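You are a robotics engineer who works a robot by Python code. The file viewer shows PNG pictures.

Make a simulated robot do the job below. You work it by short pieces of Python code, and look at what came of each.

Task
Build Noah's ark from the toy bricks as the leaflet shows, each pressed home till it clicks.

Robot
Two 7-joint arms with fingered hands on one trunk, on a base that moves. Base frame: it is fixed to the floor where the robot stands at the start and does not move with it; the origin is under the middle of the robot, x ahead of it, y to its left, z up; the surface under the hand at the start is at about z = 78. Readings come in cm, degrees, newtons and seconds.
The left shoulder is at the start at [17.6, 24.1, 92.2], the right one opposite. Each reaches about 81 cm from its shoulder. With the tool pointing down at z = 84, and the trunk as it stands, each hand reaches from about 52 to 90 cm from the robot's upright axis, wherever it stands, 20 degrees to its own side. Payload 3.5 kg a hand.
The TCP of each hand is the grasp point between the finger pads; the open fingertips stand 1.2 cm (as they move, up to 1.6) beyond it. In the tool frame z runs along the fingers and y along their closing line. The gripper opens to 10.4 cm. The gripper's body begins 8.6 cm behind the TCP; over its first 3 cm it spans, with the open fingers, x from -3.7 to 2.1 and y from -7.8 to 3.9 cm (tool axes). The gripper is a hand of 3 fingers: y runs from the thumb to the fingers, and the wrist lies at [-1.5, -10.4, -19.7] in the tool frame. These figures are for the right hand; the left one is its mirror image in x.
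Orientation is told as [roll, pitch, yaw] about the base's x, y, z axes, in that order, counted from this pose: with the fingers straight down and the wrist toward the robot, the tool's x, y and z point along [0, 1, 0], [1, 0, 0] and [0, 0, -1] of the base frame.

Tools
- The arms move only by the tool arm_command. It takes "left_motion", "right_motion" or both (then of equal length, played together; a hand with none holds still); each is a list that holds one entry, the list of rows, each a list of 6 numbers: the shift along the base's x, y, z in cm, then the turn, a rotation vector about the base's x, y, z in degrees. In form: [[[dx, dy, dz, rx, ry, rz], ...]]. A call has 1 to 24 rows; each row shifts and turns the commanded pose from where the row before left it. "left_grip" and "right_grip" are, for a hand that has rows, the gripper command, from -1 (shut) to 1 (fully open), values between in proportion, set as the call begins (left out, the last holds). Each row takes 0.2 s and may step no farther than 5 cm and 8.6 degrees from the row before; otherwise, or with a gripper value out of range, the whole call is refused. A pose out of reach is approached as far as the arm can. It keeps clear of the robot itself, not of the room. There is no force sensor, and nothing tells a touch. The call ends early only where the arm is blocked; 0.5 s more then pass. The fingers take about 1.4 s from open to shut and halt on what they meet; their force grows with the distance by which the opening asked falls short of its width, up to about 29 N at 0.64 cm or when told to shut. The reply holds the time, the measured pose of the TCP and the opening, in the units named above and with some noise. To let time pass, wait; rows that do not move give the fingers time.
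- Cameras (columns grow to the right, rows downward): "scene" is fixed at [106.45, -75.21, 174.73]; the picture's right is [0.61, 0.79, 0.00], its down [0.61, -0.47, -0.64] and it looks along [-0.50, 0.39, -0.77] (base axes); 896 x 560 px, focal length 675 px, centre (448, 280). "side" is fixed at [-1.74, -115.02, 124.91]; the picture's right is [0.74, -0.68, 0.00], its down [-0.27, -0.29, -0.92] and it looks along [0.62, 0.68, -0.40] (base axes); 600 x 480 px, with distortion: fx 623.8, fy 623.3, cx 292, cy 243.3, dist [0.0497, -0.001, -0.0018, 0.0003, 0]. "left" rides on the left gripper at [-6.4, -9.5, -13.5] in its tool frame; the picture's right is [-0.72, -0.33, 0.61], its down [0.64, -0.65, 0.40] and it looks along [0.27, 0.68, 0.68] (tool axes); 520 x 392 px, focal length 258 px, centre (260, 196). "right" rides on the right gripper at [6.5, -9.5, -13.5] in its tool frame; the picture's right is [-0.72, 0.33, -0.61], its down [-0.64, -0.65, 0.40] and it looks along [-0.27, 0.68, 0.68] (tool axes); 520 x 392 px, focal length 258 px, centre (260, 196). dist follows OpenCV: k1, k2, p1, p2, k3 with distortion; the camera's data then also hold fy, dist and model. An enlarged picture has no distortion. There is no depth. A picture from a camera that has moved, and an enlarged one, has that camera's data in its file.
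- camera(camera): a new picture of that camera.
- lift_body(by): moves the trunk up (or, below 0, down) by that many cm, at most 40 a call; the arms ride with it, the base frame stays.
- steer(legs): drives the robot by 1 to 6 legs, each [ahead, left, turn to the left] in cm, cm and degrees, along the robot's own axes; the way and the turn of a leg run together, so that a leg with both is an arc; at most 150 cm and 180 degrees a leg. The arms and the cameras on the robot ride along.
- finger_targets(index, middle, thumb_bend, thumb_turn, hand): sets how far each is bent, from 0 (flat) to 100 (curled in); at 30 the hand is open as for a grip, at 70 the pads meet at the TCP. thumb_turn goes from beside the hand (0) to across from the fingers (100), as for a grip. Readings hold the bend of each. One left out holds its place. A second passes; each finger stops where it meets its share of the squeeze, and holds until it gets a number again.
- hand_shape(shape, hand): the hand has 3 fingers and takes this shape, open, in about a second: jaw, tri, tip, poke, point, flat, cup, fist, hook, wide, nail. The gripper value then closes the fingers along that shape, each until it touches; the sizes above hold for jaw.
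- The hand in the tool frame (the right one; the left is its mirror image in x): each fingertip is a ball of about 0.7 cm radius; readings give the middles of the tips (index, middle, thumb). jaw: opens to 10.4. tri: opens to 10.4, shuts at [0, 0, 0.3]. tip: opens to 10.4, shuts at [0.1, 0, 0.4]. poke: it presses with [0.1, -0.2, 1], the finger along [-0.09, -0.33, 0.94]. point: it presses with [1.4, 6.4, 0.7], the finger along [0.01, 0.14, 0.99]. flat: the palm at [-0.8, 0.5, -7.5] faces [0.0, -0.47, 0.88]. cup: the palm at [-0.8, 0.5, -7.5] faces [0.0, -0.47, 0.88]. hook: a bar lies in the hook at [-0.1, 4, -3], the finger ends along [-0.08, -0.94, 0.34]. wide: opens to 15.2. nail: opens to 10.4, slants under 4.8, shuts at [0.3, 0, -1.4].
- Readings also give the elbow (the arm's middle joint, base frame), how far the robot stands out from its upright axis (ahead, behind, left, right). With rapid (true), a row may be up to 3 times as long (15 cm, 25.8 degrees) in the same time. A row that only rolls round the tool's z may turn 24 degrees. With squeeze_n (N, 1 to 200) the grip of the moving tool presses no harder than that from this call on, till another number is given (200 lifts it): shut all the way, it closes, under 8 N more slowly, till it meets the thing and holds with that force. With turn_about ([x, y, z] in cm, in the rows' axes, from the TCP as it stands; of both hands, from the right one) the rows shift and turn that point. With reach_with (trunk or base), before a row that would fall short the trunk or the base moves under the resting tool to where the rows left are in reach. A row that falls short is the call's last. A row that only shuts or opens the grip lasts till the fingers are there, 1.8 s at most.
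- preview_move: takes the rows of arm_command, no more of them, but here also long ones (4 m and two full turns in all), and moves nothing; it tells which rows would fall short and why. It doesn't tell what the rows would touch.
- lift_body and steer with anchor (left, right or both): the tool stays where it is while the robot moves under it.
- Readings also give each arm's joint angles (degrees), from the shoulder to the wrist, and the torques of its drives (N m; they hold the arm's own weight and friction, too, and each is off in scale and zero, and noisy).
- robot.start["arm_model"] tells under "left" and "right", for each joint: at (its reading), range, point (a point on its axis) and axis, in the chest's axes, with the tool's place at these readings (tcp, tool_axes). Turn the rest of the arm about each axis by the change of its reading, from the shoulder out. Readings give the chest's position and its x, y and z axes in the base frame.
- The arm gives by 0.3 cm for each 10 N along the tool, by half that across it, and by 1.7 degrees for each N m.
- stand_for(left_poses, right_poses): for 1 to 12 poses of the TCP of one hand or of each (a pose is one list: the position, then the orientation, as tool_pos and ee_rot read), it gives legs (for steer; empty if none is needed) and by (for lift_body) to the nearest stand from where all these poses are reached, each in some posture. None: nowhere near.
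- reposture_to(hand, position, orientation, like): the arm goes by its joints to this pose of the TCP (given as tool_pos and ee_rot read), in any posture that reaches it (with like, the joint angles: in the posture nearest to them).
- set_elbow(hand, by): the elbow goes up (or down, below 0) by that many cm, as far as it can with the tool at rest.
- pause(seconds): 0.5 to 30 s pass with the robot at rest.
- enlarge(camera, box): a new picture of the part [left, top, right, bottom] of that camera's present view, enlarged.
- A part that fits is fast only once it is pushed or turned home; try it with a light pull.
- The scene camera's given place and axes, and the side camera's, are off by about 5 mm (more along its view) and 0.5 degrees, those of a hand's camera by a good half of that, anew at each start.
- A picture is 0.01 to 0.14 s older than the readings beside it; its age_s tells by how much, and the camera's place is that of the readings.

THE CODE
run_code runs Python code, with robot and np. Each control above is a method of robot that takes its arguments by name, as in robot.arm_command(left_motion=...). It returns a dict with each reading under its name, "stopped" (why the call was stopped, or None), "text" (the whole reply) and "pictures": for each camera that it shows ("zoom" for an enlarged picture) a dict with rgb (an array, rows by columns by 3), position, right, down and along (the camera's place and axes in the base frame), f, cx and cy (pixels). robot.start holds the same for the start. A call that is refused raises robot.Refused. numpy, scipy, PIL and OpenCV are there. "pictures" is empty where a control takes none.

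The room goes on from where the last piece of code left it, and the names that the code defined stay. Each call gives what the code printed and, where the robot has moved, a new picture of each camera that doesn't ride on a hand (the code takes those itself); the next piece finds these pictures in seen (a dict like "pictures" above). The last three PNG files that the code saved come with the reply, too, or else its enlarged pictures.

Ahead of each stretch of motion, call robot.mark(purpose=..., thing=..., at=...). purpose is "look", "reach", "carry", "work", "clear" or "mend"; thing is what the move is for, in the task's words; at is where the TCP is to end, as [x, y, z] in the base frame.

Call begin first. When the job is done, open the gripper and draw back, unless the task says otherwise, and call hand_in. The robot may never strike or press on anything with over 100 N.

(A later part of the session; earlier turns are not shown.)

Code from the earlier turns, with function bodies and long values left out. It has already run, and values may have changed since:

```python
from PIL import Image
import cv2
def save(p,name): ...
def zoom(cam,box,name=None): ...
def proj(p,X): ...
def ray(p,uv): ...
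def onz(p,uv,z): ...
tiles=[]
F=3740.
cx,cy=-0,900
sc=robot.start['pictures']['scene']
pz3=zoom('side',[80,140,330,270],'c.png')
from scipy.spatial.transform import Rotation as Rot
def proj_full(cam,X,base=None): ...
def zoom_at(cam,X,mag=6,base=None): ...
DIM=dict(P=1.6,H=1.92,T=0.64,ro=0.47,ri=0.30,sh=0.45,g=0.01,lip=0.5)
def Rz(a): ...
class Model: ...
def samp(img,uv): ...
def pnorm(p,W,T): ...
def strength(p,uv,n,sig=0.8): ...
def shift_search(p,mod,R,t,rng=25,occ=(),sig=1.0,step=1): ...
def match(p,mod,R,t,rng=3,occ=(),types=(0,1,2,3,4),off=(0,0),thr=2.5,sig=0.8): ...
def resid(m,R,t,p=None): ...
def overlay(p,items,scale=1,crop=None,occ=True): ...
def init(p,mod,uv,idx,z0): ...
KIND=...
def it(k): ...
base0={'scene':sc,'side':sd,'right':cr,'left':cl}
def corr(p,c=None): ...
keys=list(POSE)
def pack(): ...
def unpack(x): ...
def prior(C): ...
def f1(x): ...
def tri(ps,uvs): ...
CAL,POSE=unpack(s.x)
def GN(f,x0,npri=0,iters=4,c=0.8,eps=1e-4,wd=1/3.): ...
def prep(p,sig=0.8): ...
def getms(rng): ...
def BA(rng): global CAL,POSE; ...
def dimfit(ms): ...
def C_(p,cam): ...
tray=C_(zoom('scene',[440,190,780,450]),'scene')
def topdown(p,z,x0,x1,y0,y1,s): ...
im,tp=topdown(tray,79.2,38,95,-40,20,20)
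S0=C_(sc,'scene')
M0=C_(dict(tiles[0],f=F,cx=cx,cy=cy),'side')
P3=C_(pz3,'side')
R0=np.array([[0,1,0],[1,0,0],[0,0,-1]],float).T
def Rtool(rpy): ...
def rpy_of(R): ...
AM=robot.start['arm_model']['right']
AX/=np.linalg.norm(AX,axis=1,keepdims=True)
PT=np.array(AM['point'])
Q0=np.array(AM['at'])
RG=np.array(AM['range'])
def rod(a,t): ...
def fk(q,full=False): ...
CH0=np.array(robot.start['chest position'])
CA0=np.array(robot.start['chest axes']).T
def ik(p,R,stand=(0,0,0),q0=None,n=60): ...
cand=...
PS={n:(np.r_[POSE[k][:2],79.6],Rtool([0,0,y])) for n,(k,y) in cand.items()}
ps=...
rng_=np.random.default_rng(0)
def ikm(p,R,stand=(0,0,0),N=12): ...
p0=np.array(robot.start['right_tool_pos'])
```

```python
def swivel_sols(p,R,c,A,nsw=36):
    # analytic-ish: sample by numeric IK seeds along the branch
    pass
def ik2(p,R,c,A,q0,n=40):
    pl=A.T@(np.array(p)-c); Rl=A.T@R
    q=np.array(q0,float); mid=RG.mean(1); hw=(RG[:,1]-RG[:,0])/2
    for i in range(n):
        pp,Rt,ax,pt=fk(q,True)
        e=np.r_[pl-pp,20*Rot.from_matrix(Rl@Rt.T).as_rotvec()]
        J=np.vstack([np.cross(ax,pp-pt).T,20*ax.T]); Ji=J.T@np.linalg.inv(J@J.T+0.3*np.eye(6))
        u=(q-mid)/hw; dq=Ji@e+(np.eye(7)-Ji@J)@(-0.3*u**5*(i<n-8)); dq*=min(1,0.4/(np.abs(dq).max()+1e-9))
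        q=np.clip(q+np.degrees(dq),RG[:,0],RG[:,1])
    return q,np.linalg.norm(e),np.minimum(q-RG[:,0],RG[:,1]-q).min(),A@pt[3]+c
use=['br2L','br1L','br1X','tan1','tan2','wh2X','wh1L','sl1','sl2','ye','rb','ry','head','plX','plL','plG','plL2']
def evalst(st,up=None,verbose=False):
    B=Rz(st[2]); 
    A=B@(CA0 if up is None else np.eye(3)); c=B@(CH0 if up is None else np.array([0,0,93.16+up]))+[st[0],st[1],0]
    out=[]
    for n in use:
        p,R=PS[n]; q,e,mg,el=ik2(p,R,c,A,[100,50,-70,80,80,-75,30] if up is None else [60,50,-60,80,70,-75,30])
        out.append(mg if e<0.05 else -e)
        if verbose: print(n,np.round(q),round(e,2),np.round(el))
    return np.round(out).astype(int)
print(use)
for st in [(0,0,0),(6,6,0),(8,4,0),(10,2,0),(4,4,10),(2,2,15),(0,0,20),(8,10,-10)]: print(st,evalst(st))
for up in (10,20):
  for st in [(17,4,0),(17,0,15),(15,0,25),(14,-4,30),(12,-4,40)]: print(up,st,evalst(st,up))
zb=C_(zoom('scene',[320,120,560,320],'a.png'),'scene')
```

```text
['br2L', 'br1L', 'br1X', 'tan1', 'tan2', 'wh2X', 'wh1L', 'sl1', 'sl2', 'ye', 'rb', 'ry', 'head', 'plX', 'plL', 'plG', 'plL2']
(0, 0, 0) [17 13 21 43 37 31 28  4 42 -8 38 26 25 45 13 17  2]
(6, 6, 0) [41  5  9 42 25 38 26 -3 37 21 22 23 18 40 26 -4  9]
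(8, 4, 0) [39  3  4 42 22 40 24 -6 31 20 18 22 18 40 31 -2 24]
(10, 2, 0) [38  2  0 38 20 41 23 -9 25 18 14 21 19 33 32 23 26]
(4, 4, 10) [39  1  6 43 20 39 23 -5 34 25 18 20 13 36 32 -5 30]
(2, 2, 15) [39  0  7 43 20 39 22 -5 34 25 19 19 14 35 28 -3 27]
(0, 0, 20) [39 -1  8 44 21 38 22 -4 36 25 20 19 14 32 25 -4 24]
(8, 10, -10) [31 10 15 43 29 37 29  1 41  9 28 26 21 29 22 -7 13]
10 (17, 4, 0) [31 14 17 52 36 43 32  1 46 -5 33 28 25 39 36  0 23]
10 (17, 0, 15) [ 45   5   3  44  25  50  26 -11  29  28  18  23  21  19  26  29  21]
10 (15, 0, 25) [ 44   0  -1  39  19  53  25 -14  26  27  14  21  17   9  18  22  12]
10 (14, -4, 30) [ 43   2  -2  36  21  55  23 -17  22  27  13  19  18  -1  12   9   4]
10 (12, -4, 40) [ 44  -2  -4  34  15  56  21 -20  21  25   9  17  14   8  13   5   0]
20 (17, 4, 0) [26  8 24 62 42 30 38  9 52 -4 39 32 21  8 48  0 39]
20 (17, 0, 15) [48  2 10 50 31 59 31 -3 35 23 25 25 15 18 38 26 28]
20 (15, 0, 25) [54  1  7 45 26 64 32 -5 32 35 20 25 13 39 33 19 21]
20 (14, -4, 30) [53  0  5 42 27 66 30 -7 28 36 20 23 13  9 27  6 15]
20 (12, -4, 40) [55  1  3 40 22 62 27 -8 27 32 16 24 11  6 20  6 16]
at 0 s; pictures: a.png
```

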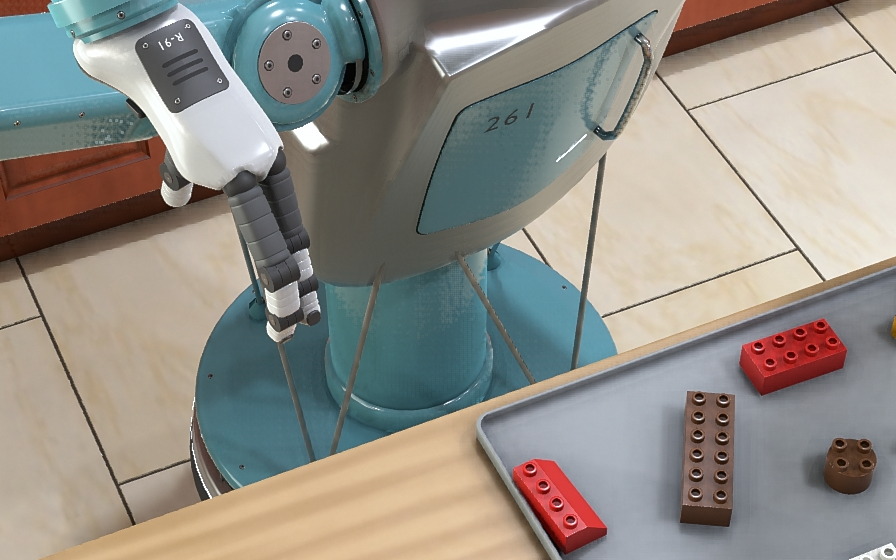

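```python
e=onz(zb,np.array([(50,558),(880,260)]),77.78); print(e)
d=(e[1]-e[0])[:2]; d/=np.linalg.norm(d); nrm=np.array([d[1],-d[0]]); print(nrm,nrm@e[0][:2])
# wrist offsets
def wrist(p,R): return p+R@np.array([-1.5,-10.4,-19.7])
pp,Rt,ax,pt=fk(Q0,True); print(np.linalg.norm(pt[5]-pt[1]),Q0[3])
for q4 in (2,20,30,140,144):
    q=Q0.copy(); q[3]=q4; pt=fk(q,True)[3]; print(q4,np.linalg.norm(pt[5]-pt[1]))
PS['plG']=(np.array([45,-77.1,91.5]),Rtool([0,0,-11.1])); PS['plY']=(np.array([45,-77.1,82]),Rtool([0,0,-11.1]))
Wr={n:wrist(*PS[n]) for n in PS if n in use+['plY']}
res=[]
for up in (15,20,25,30):
  for x in np.arange(8,20,1.):
    for y in np.arange(-14,12,1.):
      if nrm@e[0][:2]-nrm@[x,y]<28.5: continue
      for h in (0,5,10,15,20,25,30):
        sh=Rz(h)@np.array([2,-24.05,93.16+up])+[x,y,0]
        ds={n:np.linalg.norm(w-sh) for n,w in Wr.items()}
        res.append((min(56.5-max(ds.values()),min(ds.values())-21),up,x,y,h,max(ds,key=ds.get),min(ds,key=ds.get),round(max(ds.values()),1),round(min(ds.values()),1)))
res.sort(key=lambda r:-r[0])
for up in (15,20,25,30): print([r for r in res if r[1]==up][:4])
```

```text
[[ 35.57561492 -53.21101148  77.78      ]
 [ 49.08550584   7.39582736  77.78      ]]
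[ 0.97604462 -0.21757044] 46.30053062928212
37.73001457725666 110.76
2 58.09962394228415
20 58.12543715212714
30 57.52091939081812
140 25.32990100253963
144 23.490587484902008
[(np.float64(-0.252970100621976), 15, np.float64(10.0), np.float64(-2.0), 30, 'ye', 'sl1', np.float64(56.4), np.float64(20.7)), (np.float64(-0.25733619954057474), 15, np.float64(17.0), np.float64(2.0), 10, 'plY', 'sl1', np.float64(56.8), np.float64(21.4)), (np.float64(-0.3583268795837995), 15, np.float64(15.0), np.float64(1.0), 15, 'ye', 'sl1', np.float64(56.9), np.float64(21.3)), (np.float64(-0.4367174133998333), 15, np.float64(10.0), np.float64(-3.0), 30, 'ye', 'sl1', np.float64(56.9), np.float64(20.6))]
[(np.float64(0.35591735206058317), 20, np.float64(16.0), np.float64(-1.0), 20, 'ye', 'sl1', np.float64(56.1), np.float64(21.4)), (np.float64(0.3451111735663801), 20, np.float64(18.0), np.float64(0.0), 15, 'ye', 'sl1', np.float64(55.9), np.float64(21.3)), (np.float64(0.30972459471502134), 20, np.float64(14.0), np.float64(-2.0), 25, 'ye', 'sl1', np.float64(56.2), np.float64(21.4)), (np.float64(0.19950811746374342), 20, np.float64(12.0), np.float64(-3.0), 30, 'ye', 'sl1', np.float64(56.3), np.float64(21.6))]
[(np.float64(1.0936839121411701), 25, np.float64(17.0), np.float64(-4.0), 30, 'plY', 'sl1', np.float64(55.4), np.float64(22.1)), (np.float64(1.045699995412427), 25, np.float64(16.0), np.float64(-4.0), 30, 'plY', 'sl1', np.float64(55.5), np.float64(22.6)), (np.float64(1.0299752397230648), 25, np.float64(17.0), np.float64(-5.0), 30, 'ye', 'sl1', np.float64(55.0), np.float64(22.0)), (np.float64(0.7229076839490247), 25, np.float64(16.0), np.float64(-5.0), 30, 'ye', 'sl1', np.float64(55.8), np.float64(22.6))]
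[(np.float64(-0.4461309083801055), 30, np.float64(17.0), np.float64(-5.0), 30, 'ye', 'sl1', np.float64(56.9), np.float64(26.4)), (np.float64(-0.5638409496289967), 30, np.float64(17.0), np.float64(-4.0), 30, 'plY', 'sl1', np.float64(57.1), np.float64(26.5)), (np.float64(-0.6382480392845196), 30, np.float64(16.0), np.float64(-4.0), 30, 'plY', 'sl1', np.float64(57.1), np.float64(26.9)), (np.float64(-1.1600730768984775), 30, np.float64(16.0), np.float64(-5.0), 30, 'ye', 'sl1', np.float64(57.7), np.float64(26.9))]
at 0 s; pictures: none, as the robot has not moved
```

```python
ST=robot.start
def tool(r=None):
    r=r or ST
    return np.array(r['right_tool_pos'],float),Rtool(r['right_ee_rot'])
def tipsW(r=None):
    r=r or ST; p,R=tool(r); return np.array(r['right_fingertips'])@R.T+p
def draw_tips(q,im,scale,r=None):
    for T in tipsW(r):
        c=proj(q,T)*scale; rad=0.7*q['f']/((T-q['position'])@q['along'])*scale
        cv2.circle(im,(int(c[0]),int(c[1])),int(rad),(255,0,255),1)
    return im
T=tipsW(); ims=[]
for cam,X in (('scene',T[0]),('side',T.mean(0)),('right',T[0])):
    q=corr(zoom_at(cam,X,6,base0[cam])); im=draw_tips(q,cv2.resize(q['rgb'],None,fx=2,fy=2),2); ims.append(im)
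for im,n in zip(ims,'abc'): Image.fromarray(im).save(n+'.png')
```

```text
at 0 s; pictures: a.png, b.png, c.png
```

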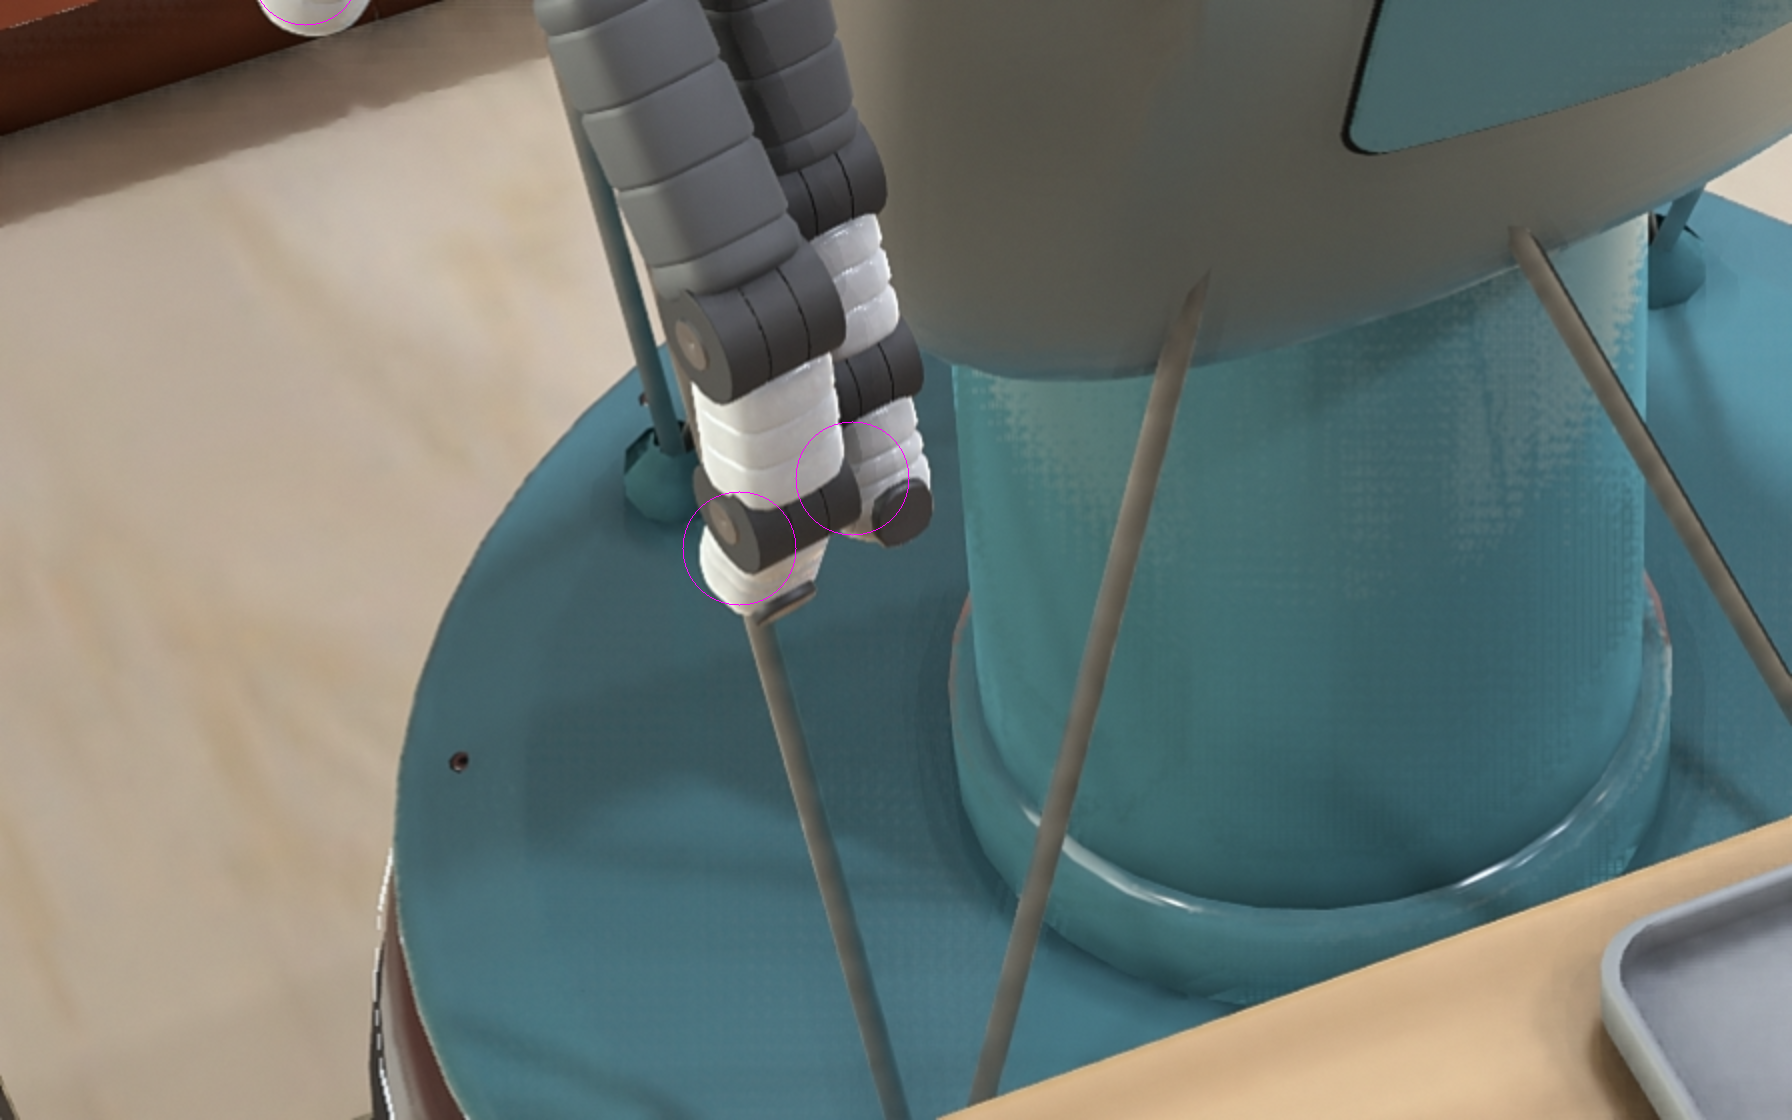

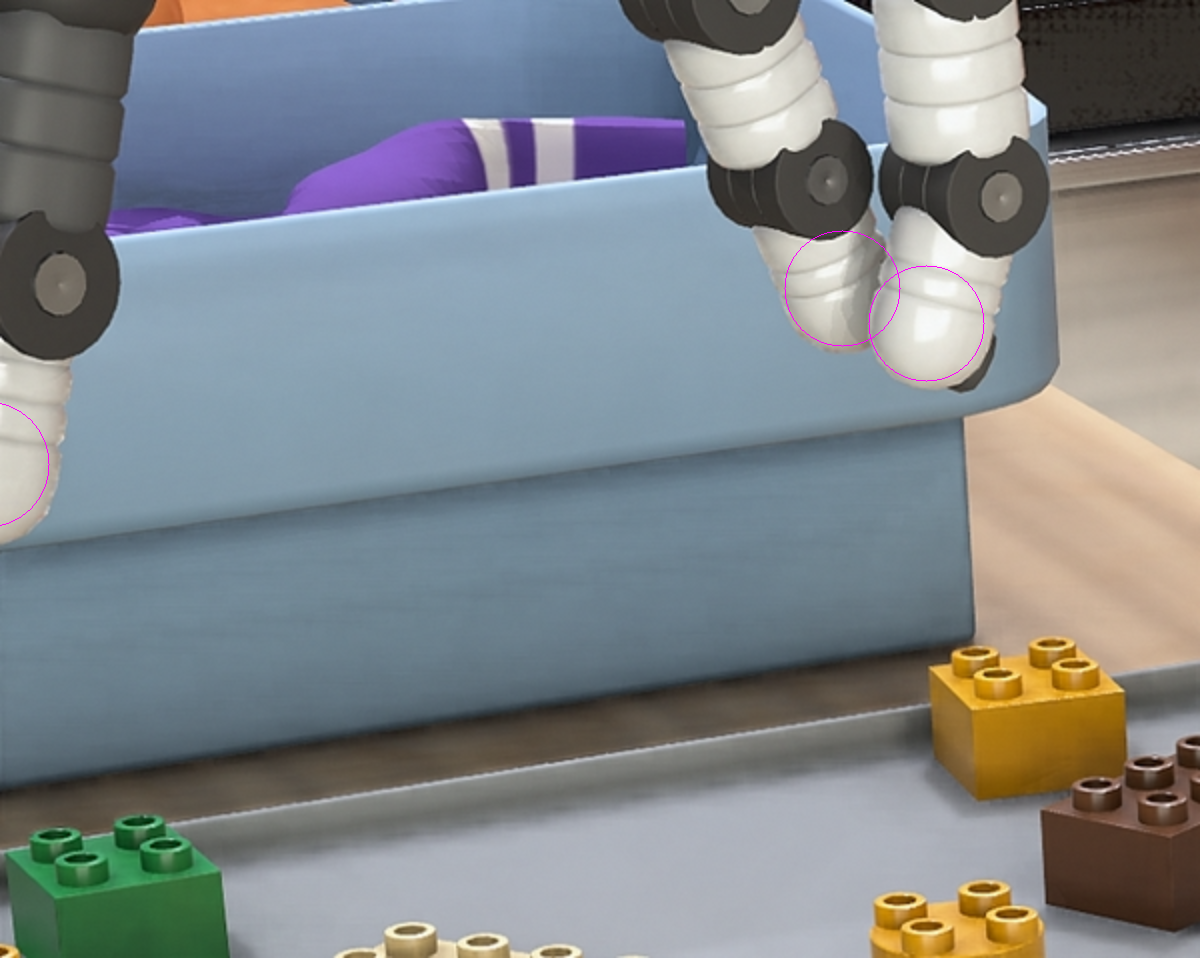

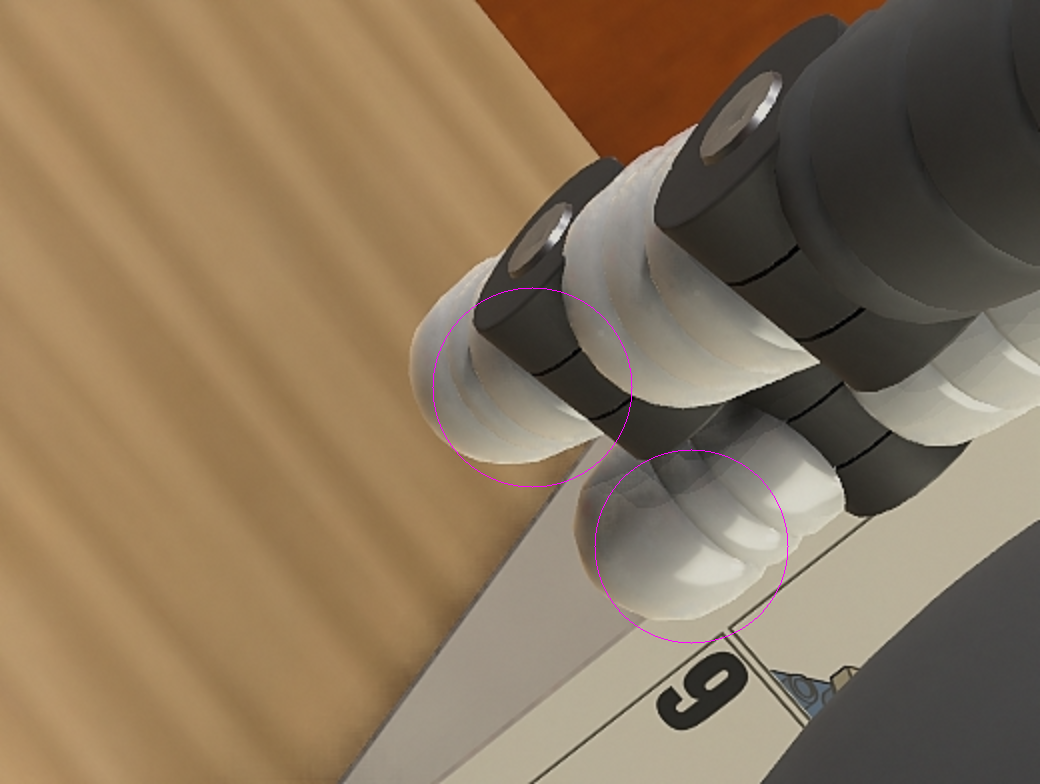

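```python
def show(r,keys_=('clock','stopped','right_tool_pos','right_ee_rot','right_opening','right_fingertips','right_joint angles','right_elbow')):
    print(' '.join('%s=%s'%(k.replace('right_',''),r.get(k)) for k in keys_))
robot.mark(purpose='reach',thing='first brown 2x6 brick',at=[55.8,-15.7,80.0])
ST=robot.lift_body(by=24)
print(ST['text'])
```

```text
clock: 3.4
left_tool_pos: [38.7, 2.32, 152.87]
left_ee_rot: [-0.1, -15.6, -0.2]
left_opening: 10.4
left_shape: jaw
left_bend: [30.0, 30.0, 30.0, 97.0]
left_fingertips: [[-0.56, 5.79, 0.3], [1.17, 5.96, 0.39], [0.03, -5.9, 0.25]]
left_joint angles: [166.8, -14.5, -48.7, 16.3, 57.5, -114.0, 29.2]
left_joint torques: [5.55, 3.07, -0.17, 0.56, -0.46, 0.77, -0.01]
left_elbow: [16.64, 14.35, 143.85]
right_tool_pos: [41.87, -40.73, 126.49]
right_ee_rot: [0.0, -0.1, -0.1]
right_opening: 10.38
right_shape: jaw
right_bend: [30.0, 30.0, 30.0, 97.0]
right_fingertips: [[0.57, 5.8, 0.27], [-1.13, 5.83, 0.38], [0.04, -5.86, 0.17]]
right_joint angles: [17.4, 119.3, 25.7, 99.5, 114.4, -80.1, 21.0]
right_joint torques: [4.12, 8.68, 5.18, -2.51, -0.13, 0.4, 0.11]
right_elbow: [7.78, -49.65, 132.77]
trunk travel left (down, up): [-26.5, 48.9]
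robot x, y, heading: [-0.03, -0.04, -0.1]
stands out: [49.4, 24.0, 30.5, 57.0]
chest position: [5.58, -0.02, 117.12]
chest axes: [[0.9876, 0.0, -0.1567], [0.0, 1.0, -0.0003], [0.1567, 0.0003, 0.9876]]
the left hand was carried 18.0 cm aside
at 3 s; pictures: scene, side
```

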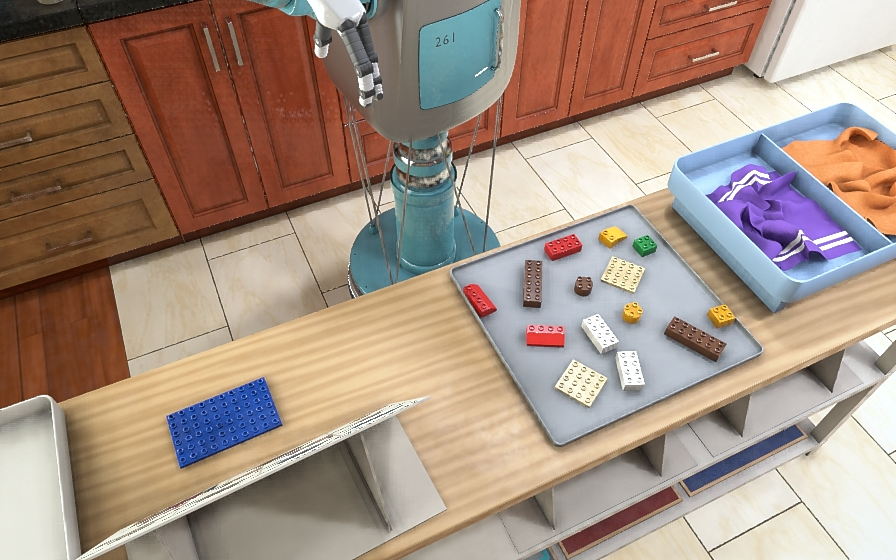

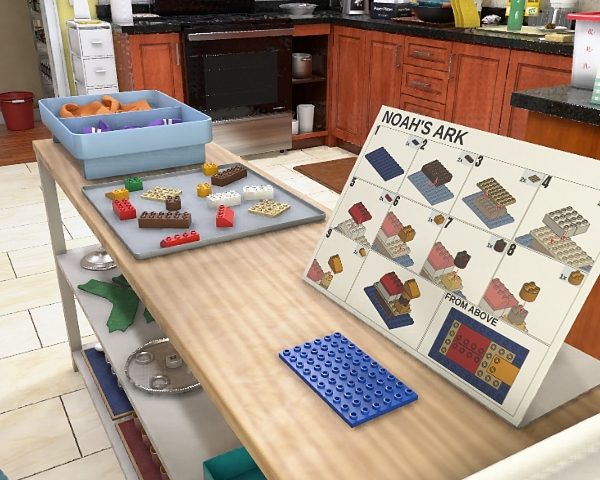

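```python
CH1=np.array(ST['chest position']); CA1=np.array(ST['chest axes']).T
res=[]
for x in np.arange(6,20,.5):
    for y in np.arange(-14,12,.5):
      if 46.3-nrm@[x,y]<29.5: continue
      for h in range(-10,31,2):
        sh=Rz(h)@(CH1+CA1@np.array([2,-24.05,0]))+[x,y,0]
        ds={n:np.linalg.norm(w-sh) for n,w in Wr.items()}
        res.append((round(min(57-max(ds.values()),min(ds.values())-24.5),2),x,y,h,max(ds,key=ds.get),min(ds,key=ds.get),round(max(ds.values()),1),round(min(ds.values()),1)))
res.sort(key=lambda r:-r[0])
for h in (0,6,12,20): print([r for r in res if r[3]==h][:2])
def evalst(st,verbose=True):
    B=Rz(st[2]); A=B@CA1; c=B@CH1+[st[0],st[1],0]
    for n in use+['plY']:
        p,R=PS[n]; q,e,mg,el=ik2(p,R,c,A,[60,50,-60,80,70,-75,30])
        print(n,np.round(q),round(e,2),np.round(el),round(np.linalg.norm(wrist(p,R)-(c+A@np.array([2,-24.05,0]))),1))
evalst((15,0,8))
zs=C_(zoom('side',[20,120,320,480],'a.png'),'side')
```

```text
[(np.float64(-0.47), np.float64(17.5), np.float64(2.0), 0, 'ye', 'sl1', np.float64(57.5), np.float64(24.7)), (np.float64(-0.73), np.float64(17.5), np.float64(1.5), 0, 'ye', 'sl1', np.float64(57.7), np.float64(24.6))]
[(np.float64(-0.19), np.float64(15.5), np.float64(1.0), 6, 'plY', 'sl1', np.float64(57.2), np.float64(24.4)), (np.float64(-0.4), np.float64(15.5), np.float64(0.5), 6, 'ye', 'sl1', np.float64(57.4), np.float64(24.3))]
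[(np.float64(-0.34), np.float64(13.5), np.float64(0.0), 12, 'plY', 'sl1', np.float64(57.3), np.float64(24.2)), (np.float64(-0.38), np.float64(13.0), np.float64(0.0), 12, 'plY', 'sl1', np.float64(57.4), np.float64(24.5))]
[(np.float64(-0.31), np.float64(10.5), np.float64(-2.0), 20, 'plY', 'sl1', np.float64(57.3), np.float64(24.2)), (np.float64(-0.33), np.float64(10.0), np.float64(-2.0), 20, 'plY', 'sl1', np.float64(57.3), np.float64(24.5))]
br2L [ 68.  18. -68.  64.  34. -57.  42.] 0.0 [ 52. -26. 102.] 52.2
br1L [  62.   41.  -90.  128.   27. -115.  134.] 0.48 [ 48. -37. 102.] 30.6
br1X [ 37.  68. -61. 131.  37. -47.  29.] 0.0 [ 37. -49. 105.] 29.6
tan1 [ 53.  54. -59.  92.  47. -50.  31.] 0.0 [ 44. -44. 104.] 44.4
tan2 [ 56.  32. -73. 110.  23. -74.  59.] 0.0 [ 48. -33.  99.] 38.0
wh2X [ 61.  37. -54.  66.  78. -54. -33.] 0.0 [ 49. -36. 102.] 51.7
wh1L [ 58.  41. -71. 105.  22. -83.  83.] 0.0 [ 47. -38. 102.] 40.1
sl1 [ 24.  77. -61. 143.   6. -74.  93.] 0.0 [ 34. -51. 108.] 24.1
sl2 [ 44.  66. -57. 107.  70. -42.  -7.] 0.0 [ 39. -48. 106.] 39.2
ye [ 75.  -9. -75.  34.  24. -70.  79.] 0.0 [ 52. -12. 105.] 57.2
rb [ 49.  51. -64. 117.  43. -54.  22.] 0.0 [ 43. -42. 101.] 35.5
ry [ 64.  27. -76.  96.  22. -90.  91.] 0.0 [ 51. -31. 101.] 43.3
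head [  57.   15.  -85.  112.   13. -103.   93.] 0.0 [ 49. -25.  97.] 37.3
plX [ 135.  123. -127.   61.  103.  -48.  -48.] 0.0 [ 19. -51. 107.] 52.9
plL [ 31. 101. -75.  83.  62. -48. 120.] 0.0 [ 30. -53. 120.] 47.5
plG [ 120.  115. -104.   51.  108.  -63.  -51.] 0.0 [ 21. -52. 113.] 54.8
plL2 [ 39. 111. -74.  90.  68. -55. 111.] 0.0 [ 26. -52. 125.] 45.2
plY [ 149.  117. -125.   40.  100.  -60.  -61.] 0.0 [ 24. -51. 107.] 56.5
at 3 s; pictures: a.png
```

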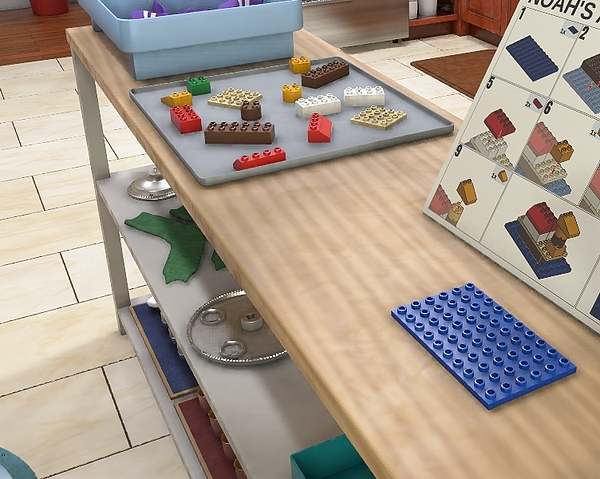

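```python
ST=robot.steer(legs=[[16.5,2,0]])
print(ST['text'])
```

```text
clock: 5.3
left_tool_pos: [55.02, 4.45, 152.94]
left_ee_rot: [-0.1, -15.7, 0.1]
left_opening: 10.4
left_shape: jaw
left_bend: [30.0, 30.0, 30.0, 97.0]
left_fingertips: [[-0.56, 5.79, 0.3], [1.17, 5.96, 0.39], [0.03, -5.9, 0.25]]
left_joint angles: [166.9, -14.6, -48.8, 16.2, 57.5, -114.0, 29.1]
left_joint torques: [5.27, 4.15, 0.02, 0.73, -0.52, 0.75, 0.03]
left_elbow: [32.82, 16.44, 144.23]
right_tool_pos: [58.29, -38.54, 126.68]
right_ee_rot: [-0.1, -0.3, 0.4]
right_opening: 10.38
right_shape: jaw
right_bend: [30.0, 30.0, 30.0, 97.0]
right_fingertips: [[0.57, 5.8, 0.27], [-1.13, 5.83, 0.38], [0.04, -5.86, 0.17]]
right_joint angles: [17.5, 119.3, 25.8, 99.5, 114.4, -80.2, 21.0]
right_joint torques: [3.72, 8.43, 4.97, -2.56, -0.2, 0.48, 0.08]
right_elbow: [24.24, -47.7, 132.68]
trunk travel left (down, up): [-26.6, 48.8]
robot x, y, heading: [16.57, 1.83, -0.3]
stands out: [49.3, 24.0, 30.5, 57.1]
chest position: [22.08, 2.06, 117.24]
chest axes: [[0.9877, 0.0031, -0.1562], [-0.0032, 1.0, 0.0], [0.1562, 0.0005, 0.9877]]
at 5 s; pictures: scene, side
```

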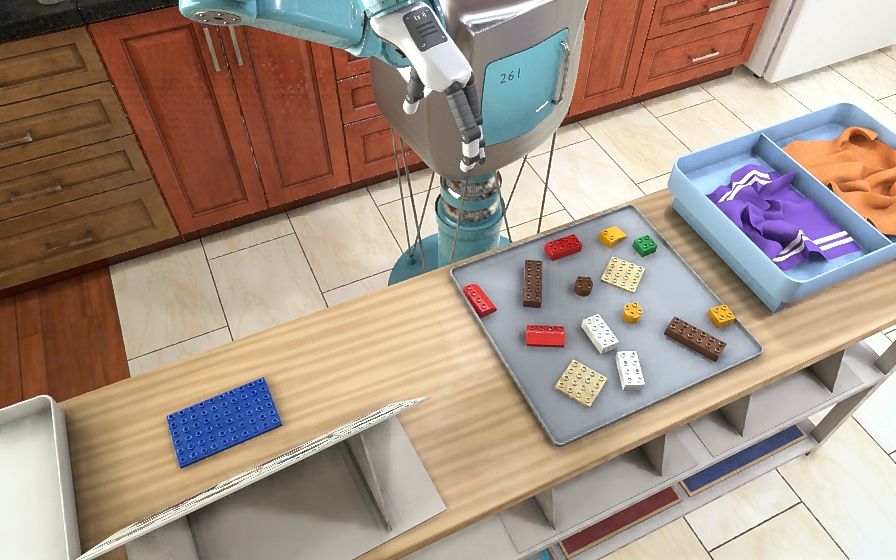

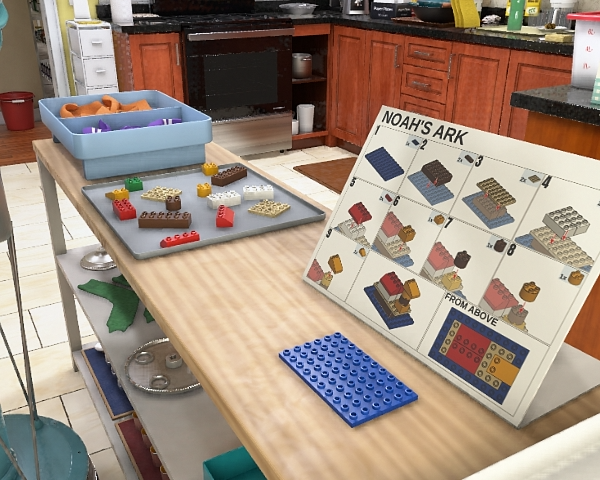

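```python
def chest(r=None):
    r=r or ST; return np.array(r['chest position']),np.array(r['chest axes']).T
def manifold(p,R,q0,steps=40,dq=6):
    c,A=chest(); out=[]
    q,e,mg,el=ik2(p,R,c,A,q0,n=8+0)
    for _ in range(5): q,e,mg,el=ik2(p,R,c,A,q,n=8)
    for sg in (1,-1):
        qq=q.copy(); prev=None; L=[]
        for i in range(steps):
            pp,Rt,ax,pt=fk(qq,True); J=np.vstack([np.cross(ax,pp-pt).T,20*ax.T]); nv=np.linalg.svd(J)[2][-1]
            nv=nv*sg*np.sign(nv[2]) if prev is None else nv*np.sign(nv@prev); prev=nv
            qq,e,mg,el=ik2(p,R,c,A,qq+dq*nv,n=4)
            if e>0.1 or mg<1: break
            L.append((qq.copy(),el))
        out=L[::-1]+out if sg==1 else out+L
    return out
for n,q0 in (('br1X',[37,68,-61,131,37,-47,29]),('plX',[20,50,-10,50,60,-60,0]),('plL',[40,60,-10,70,40,-60,90]),('br2L',[68,18,-68,64,34,-57,42])):
    print(n)
    for q,el in manifold(*PS[n],q0)[::6]: print('  ',np.round(q),np.round(el))
```

```text
br1X
   [   9.  -19.   17.  127.   16. -105.  -61.] [ 27. -13.  88.]
   [  5.   1.   4. 127.  29. -96. -40.] [ 25. -23.  87.]
   [  5.  23.  -9. 127.  39. -83. -20.] [ 25. -33.  89.]
   [ 13.  43. -25. 127.  44. -68.  -3.] [ 28. -42.  94.]
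   [ 28.  57. -47. 127.  44. -55.  12.] [ 32. -46. 100.]
   [ 52.  63. -76. 127.  41. -45.  25.] [ 36. -48. 106.]
   [  74.   64. -101.  127.   37.  -39.   37.] [ 38. -48. 110.]
   [  94.   60. -124.  127.   29.  -33.   53.] [ 41. -47. 114.]
   [ 108.   52. -143.  127.   15.  -28.   74.] [ 44. -45. 118.]
plX
   [  88.   52.  127.   56.  -62.  -72. -112.] [ 40. -47. 112.]
   [  71.   45.  114.   56.  -38.  -83. -103.] [ 41. -45. 107.]
   [ 54.  42. 100.  56. -14. -89. -90.] [ 38. -44. 102.]
   [ 37.  41.  86.  56.  11. -89. -76.] [ 34. -44.  99.]
   [ 20.  44.  71.  56.  35. -84. -64.] [ 29. -45.  98.]
   [  3.  49.  58.  56.  59. -73. -54.] [ 24. -46.  99.]
   [-15.  58.  45.  56.  83. -60. -49.] [ 20. -49. 103.]
   [-35.  69.  35.  56. 113. -45. -52.] [ 19. -51. 108.]
   [-53.  77.  33.  56. 139. -36. -61.] [ 21. -52. 112.]
plL
   [-61.  87.  36.  77.  54. -61. 107.] [ 25. -52. 115.]
   [-33.  80.  18.  77.  47. -66. 102.] [ 23. -52. 112.]
   [-12.  62.  24.  77.  27. -79.  85.] [ 22. -49. 104.]
   [  2.  47.  35.  77.   8. -85.  67.] [ 24. -45.  97.]
   [ 17.  34.  48.  77. -12. -84.  48.] [ 29. -41.  94.]
   [ 33.  24.  63.  77. -31. -77.  31.] [ 36. -37.  93.]
   [ 51.  19.  80.  77. -48. -65.  16.] [ 43. -34.  97.]
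   [ 69.  18.  97.  77. -64. -50.   4.] [ 48. -34. 103.]
br2L
   [ 50. -21.   4.  58. -14. -63.  -8.] [ 45. -11.  97.]
   [ 51.  -9. -20.  58.   3. -64.   8.] [ 46. -16.  97.]
   [ 58.   2. -45.  58.  20. -61.  23.] [ 48. -21.  99.]
   [ 71.  10. -74.  58.  38. -54.  40.] [ 51. -24. 104.]
   [  84.   11. -100.   58.   53.  -44.   52.] [ 53. -25. 108.]
   [  95.    6. -125.   58.   68.  -32.   63.] [ 54. -23. 113.]
at 5 s; pictures: none, as the robot has not moved
```

```python
def L_(a): return [float(x) for x in a]
pg=np.r_[POSE['br1'][:2],86.0]
robot.mark(purpose='reach',thing='first brown 2x6 brick',at=L_(np.r_[POSE['br1'][:2],80.1]))
ST=robot.reposture_to(hand='right',position=L_(pg),orientation=[0,0,POSE['br1'][3]+90],like=[18,48,-30,134,44,-72,0])
show(ST)
def handcam():
    p=robot.camera(camera='right')['pictures']['right']; p['cam']='right'; return p
hc=handcam(); q=corr(hc)
im=overlay(q,[it(k) for k in keys],3); Image.fromarray(draw_tips(q,im,3)).save('a.png')
for i in range(4):
    r=robot.camera(camera='right'); print(r.keys() if i==0 else '',r['pictures']['right']['position'],r['pictures']['right']['along'])
```

```text
clock=8.1 stopped=None tool_pos=[55.77, -15.58, 85.97] ee_rot=[-0.1, 0.0, 46.1] opening=10.38 fingertips=[[0.57, 5.8, 0.27], [-1.13, 5.83, 0.38], [0.04, -5.86, 0.17]] joint angles=[22.2, 48.4, -26.3, 134.3, 50.3, -74.8, 5.8] elbow=[31.35, -43.89, 96.94]
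dict_keys(['stopped', 'text', 'taken', 'pictures']) [ 44.58 -17.8   99.38] [ 0.6662  0.3074 -0.6795]
 [ 44.58 -17.8   99.38] [ 0.6662  0.3074 -0.6795]
 [ 44.58 -17.8   99.38] [ 0.6662  0.3074 -0.6795]
 [ 44.58 -17.8   99.38] [ 0.6662  0.3074 -0.6795]
at 8 s; pictures: scene, side, a.png
```

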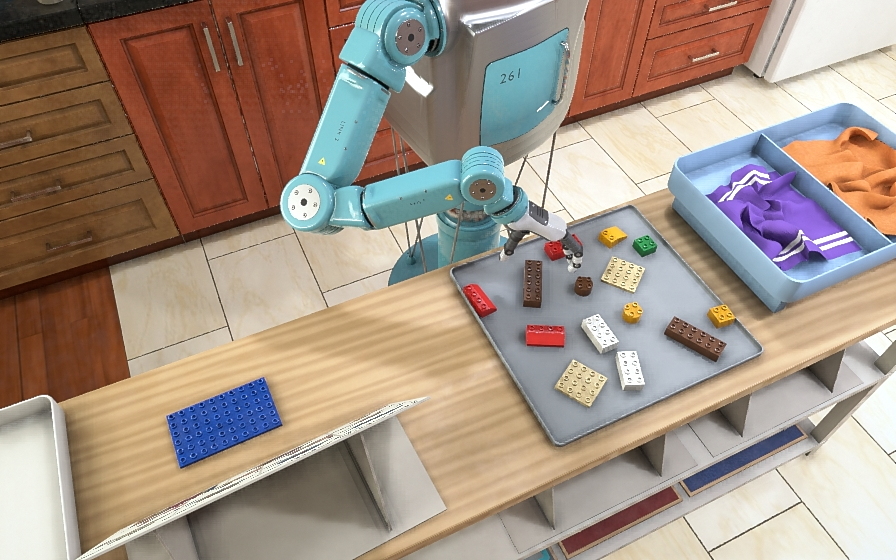

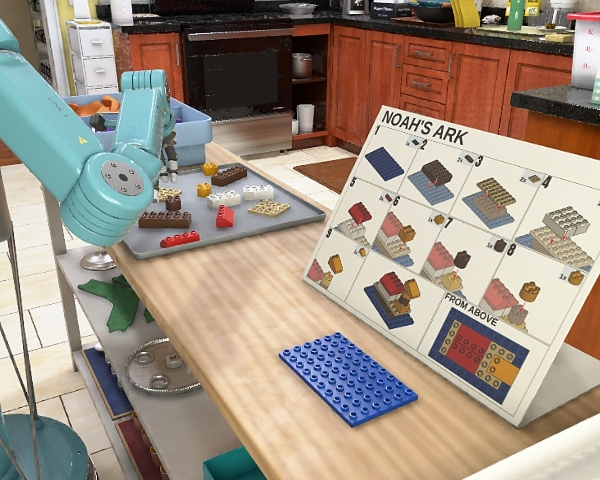

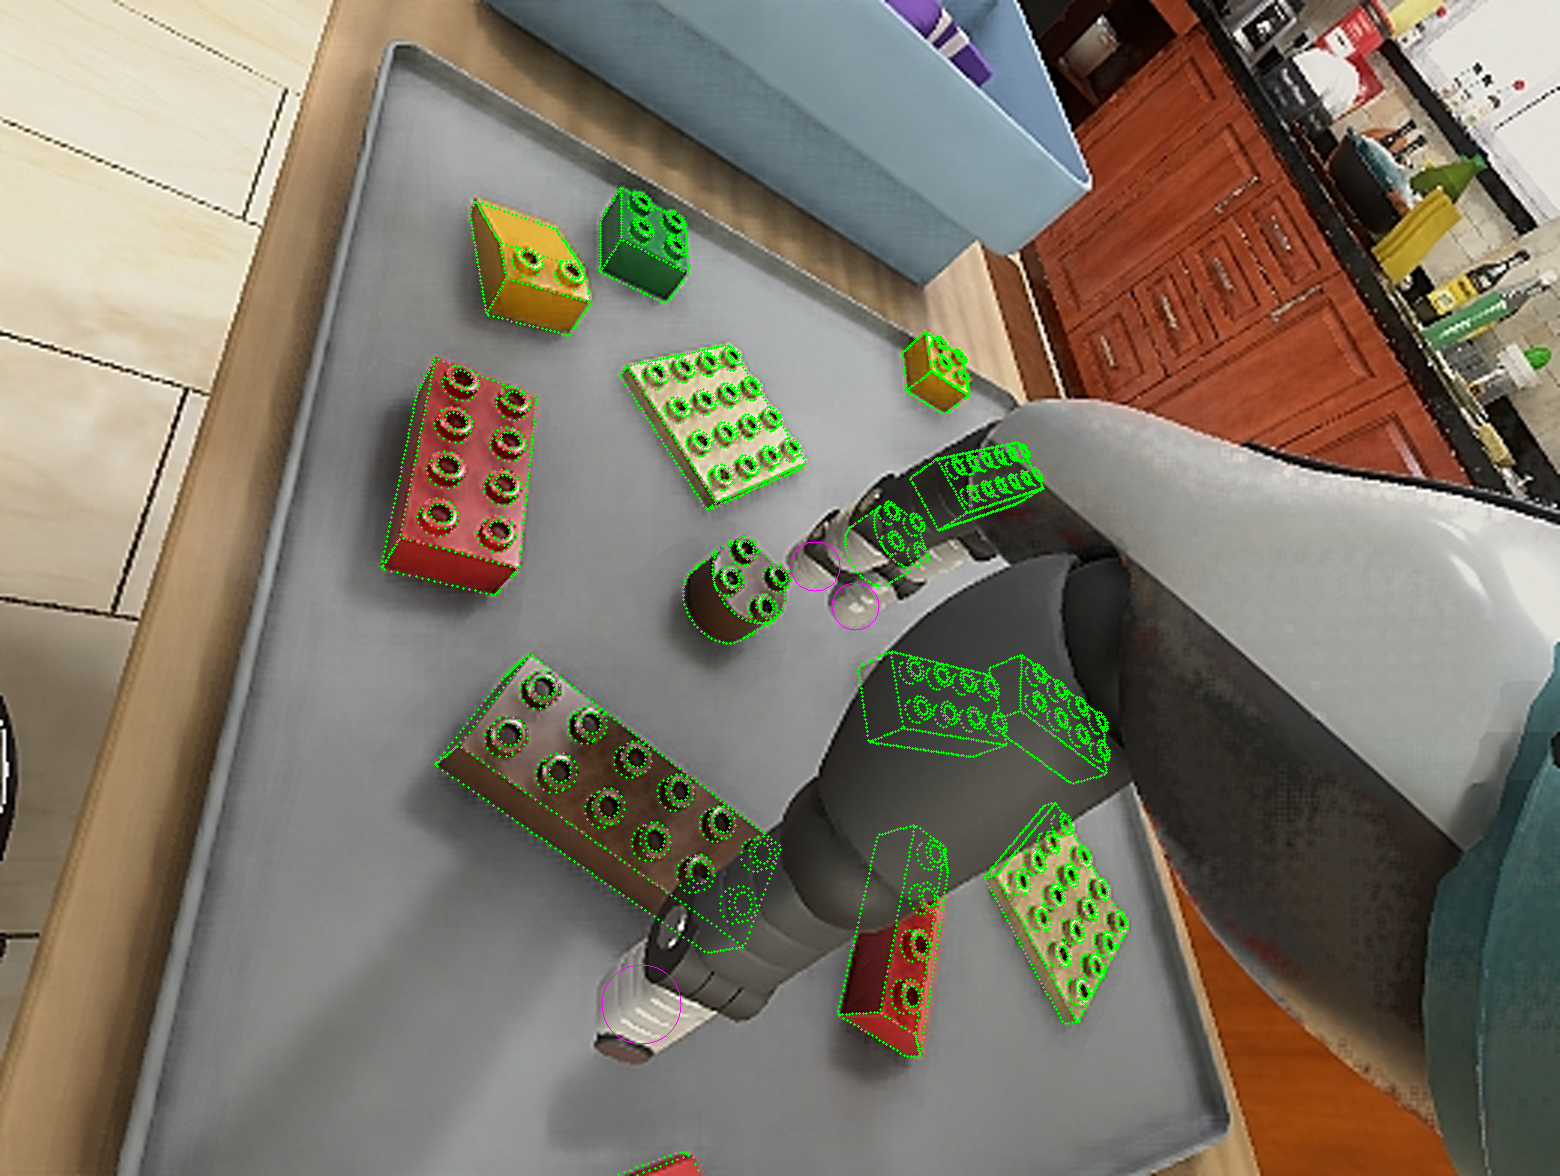

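```python
CMD=[pg.copy(),Rtool([0,0,POSE['br1'][3]+90])]
def G(o,full=10.4): return float(np.clip(2*o/full-1,-1,1))
def rows_to(p,R,n=None,vmax=4.0,wmax=7.5,frm=None,ease=True):
    p0,R0_=frm or CMD; d=np.array(p)-p0; rv=np.degrees(Rot.from_matrix(R@R0_.T).as_rotvec())
    k=1.45 if ease else 1
    n=n or max(1,int(np.ceil(k*max(np.linalg.norm(d)/vmax,np.linalg.norm(rv)/wmax))))
    t=np.linspace(0,1,n+1); s=t*t*(3-2*t) if ease and n>2 else t
    return [L_(np.r_[d,rv]*x) for x in np.diff(s)]
def send(rows,grip=None,quiet=False,**kw):
    global ST
    a=dict(right_motion=[rows],**kw)
    if grip is not None: a['right_grip']=float(grip)
    ST=robot.arm_command(**a)
    for r in rows:
        CMD[0]=CMD[0]+np.array(r[:3]); CMD[1]=Rot.from_rotvec(np.radians(r[3:])).as_matrix()@CMD[1]
    if not quiet:
        show(ST); p,R=tool(); print('  meas-cmd',np.round(p-CMD[0],2),np.round(np.degrees(Rot.from_matrix(R@CMD[1].T).as_rotvec()),2))
    if ST['stopped']: print('STOPPED',ST['stopped'],ST['text'])
    return ST
def move(p,R=None,grip=None,n=None,vmax=4.0,**kw):
    return send(rows_to(p,CMD[1] if R is None else R,n,vmax),grip,**kw)
move(np.r_[POSE['br1'][:2],80.25],grip=G(4.8),n=5)
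def look(X,items,names='abc',mag=(6,5,3),tips=True):
    hb=handcam(); out=[]
    for cam,m,n in zip(('scene','side','right'),mag,names):
        q=corr(zoom_at(cam,X,m,hb if cam=='right' else base0[cam])); im=overlay(q,items,2)
        if tips: draw_tips(q,im,2)
        Image.fromarray(im).save(n+'.png'); out.append(q)
    return out
qs=look(np.r_[POSE['br1'][:2],80],[it('br1')])
```

```text
clock=9.5 stopped=None tool_pos=[55.87, -15.45, 80.74] ee_rot=[-0.1, 0.1, 46.2] opening=3.34 fingertips=[[0.5, 1.36, 0.09], [-1.13, 2.42, 0.21], [0.22, -0.44, -0.37]] joint angles=[17.1, 46.9, -29.3, 128.5, 44.9, -67.1, 1.8] elbow=[29.73, -43.13, 95.83]
  meas-cmd [0.12 0.22 0.49] [-0.14 -0.    0.01]
at 12 s; pictures: scene, side, a.png, b.png, c.png
```

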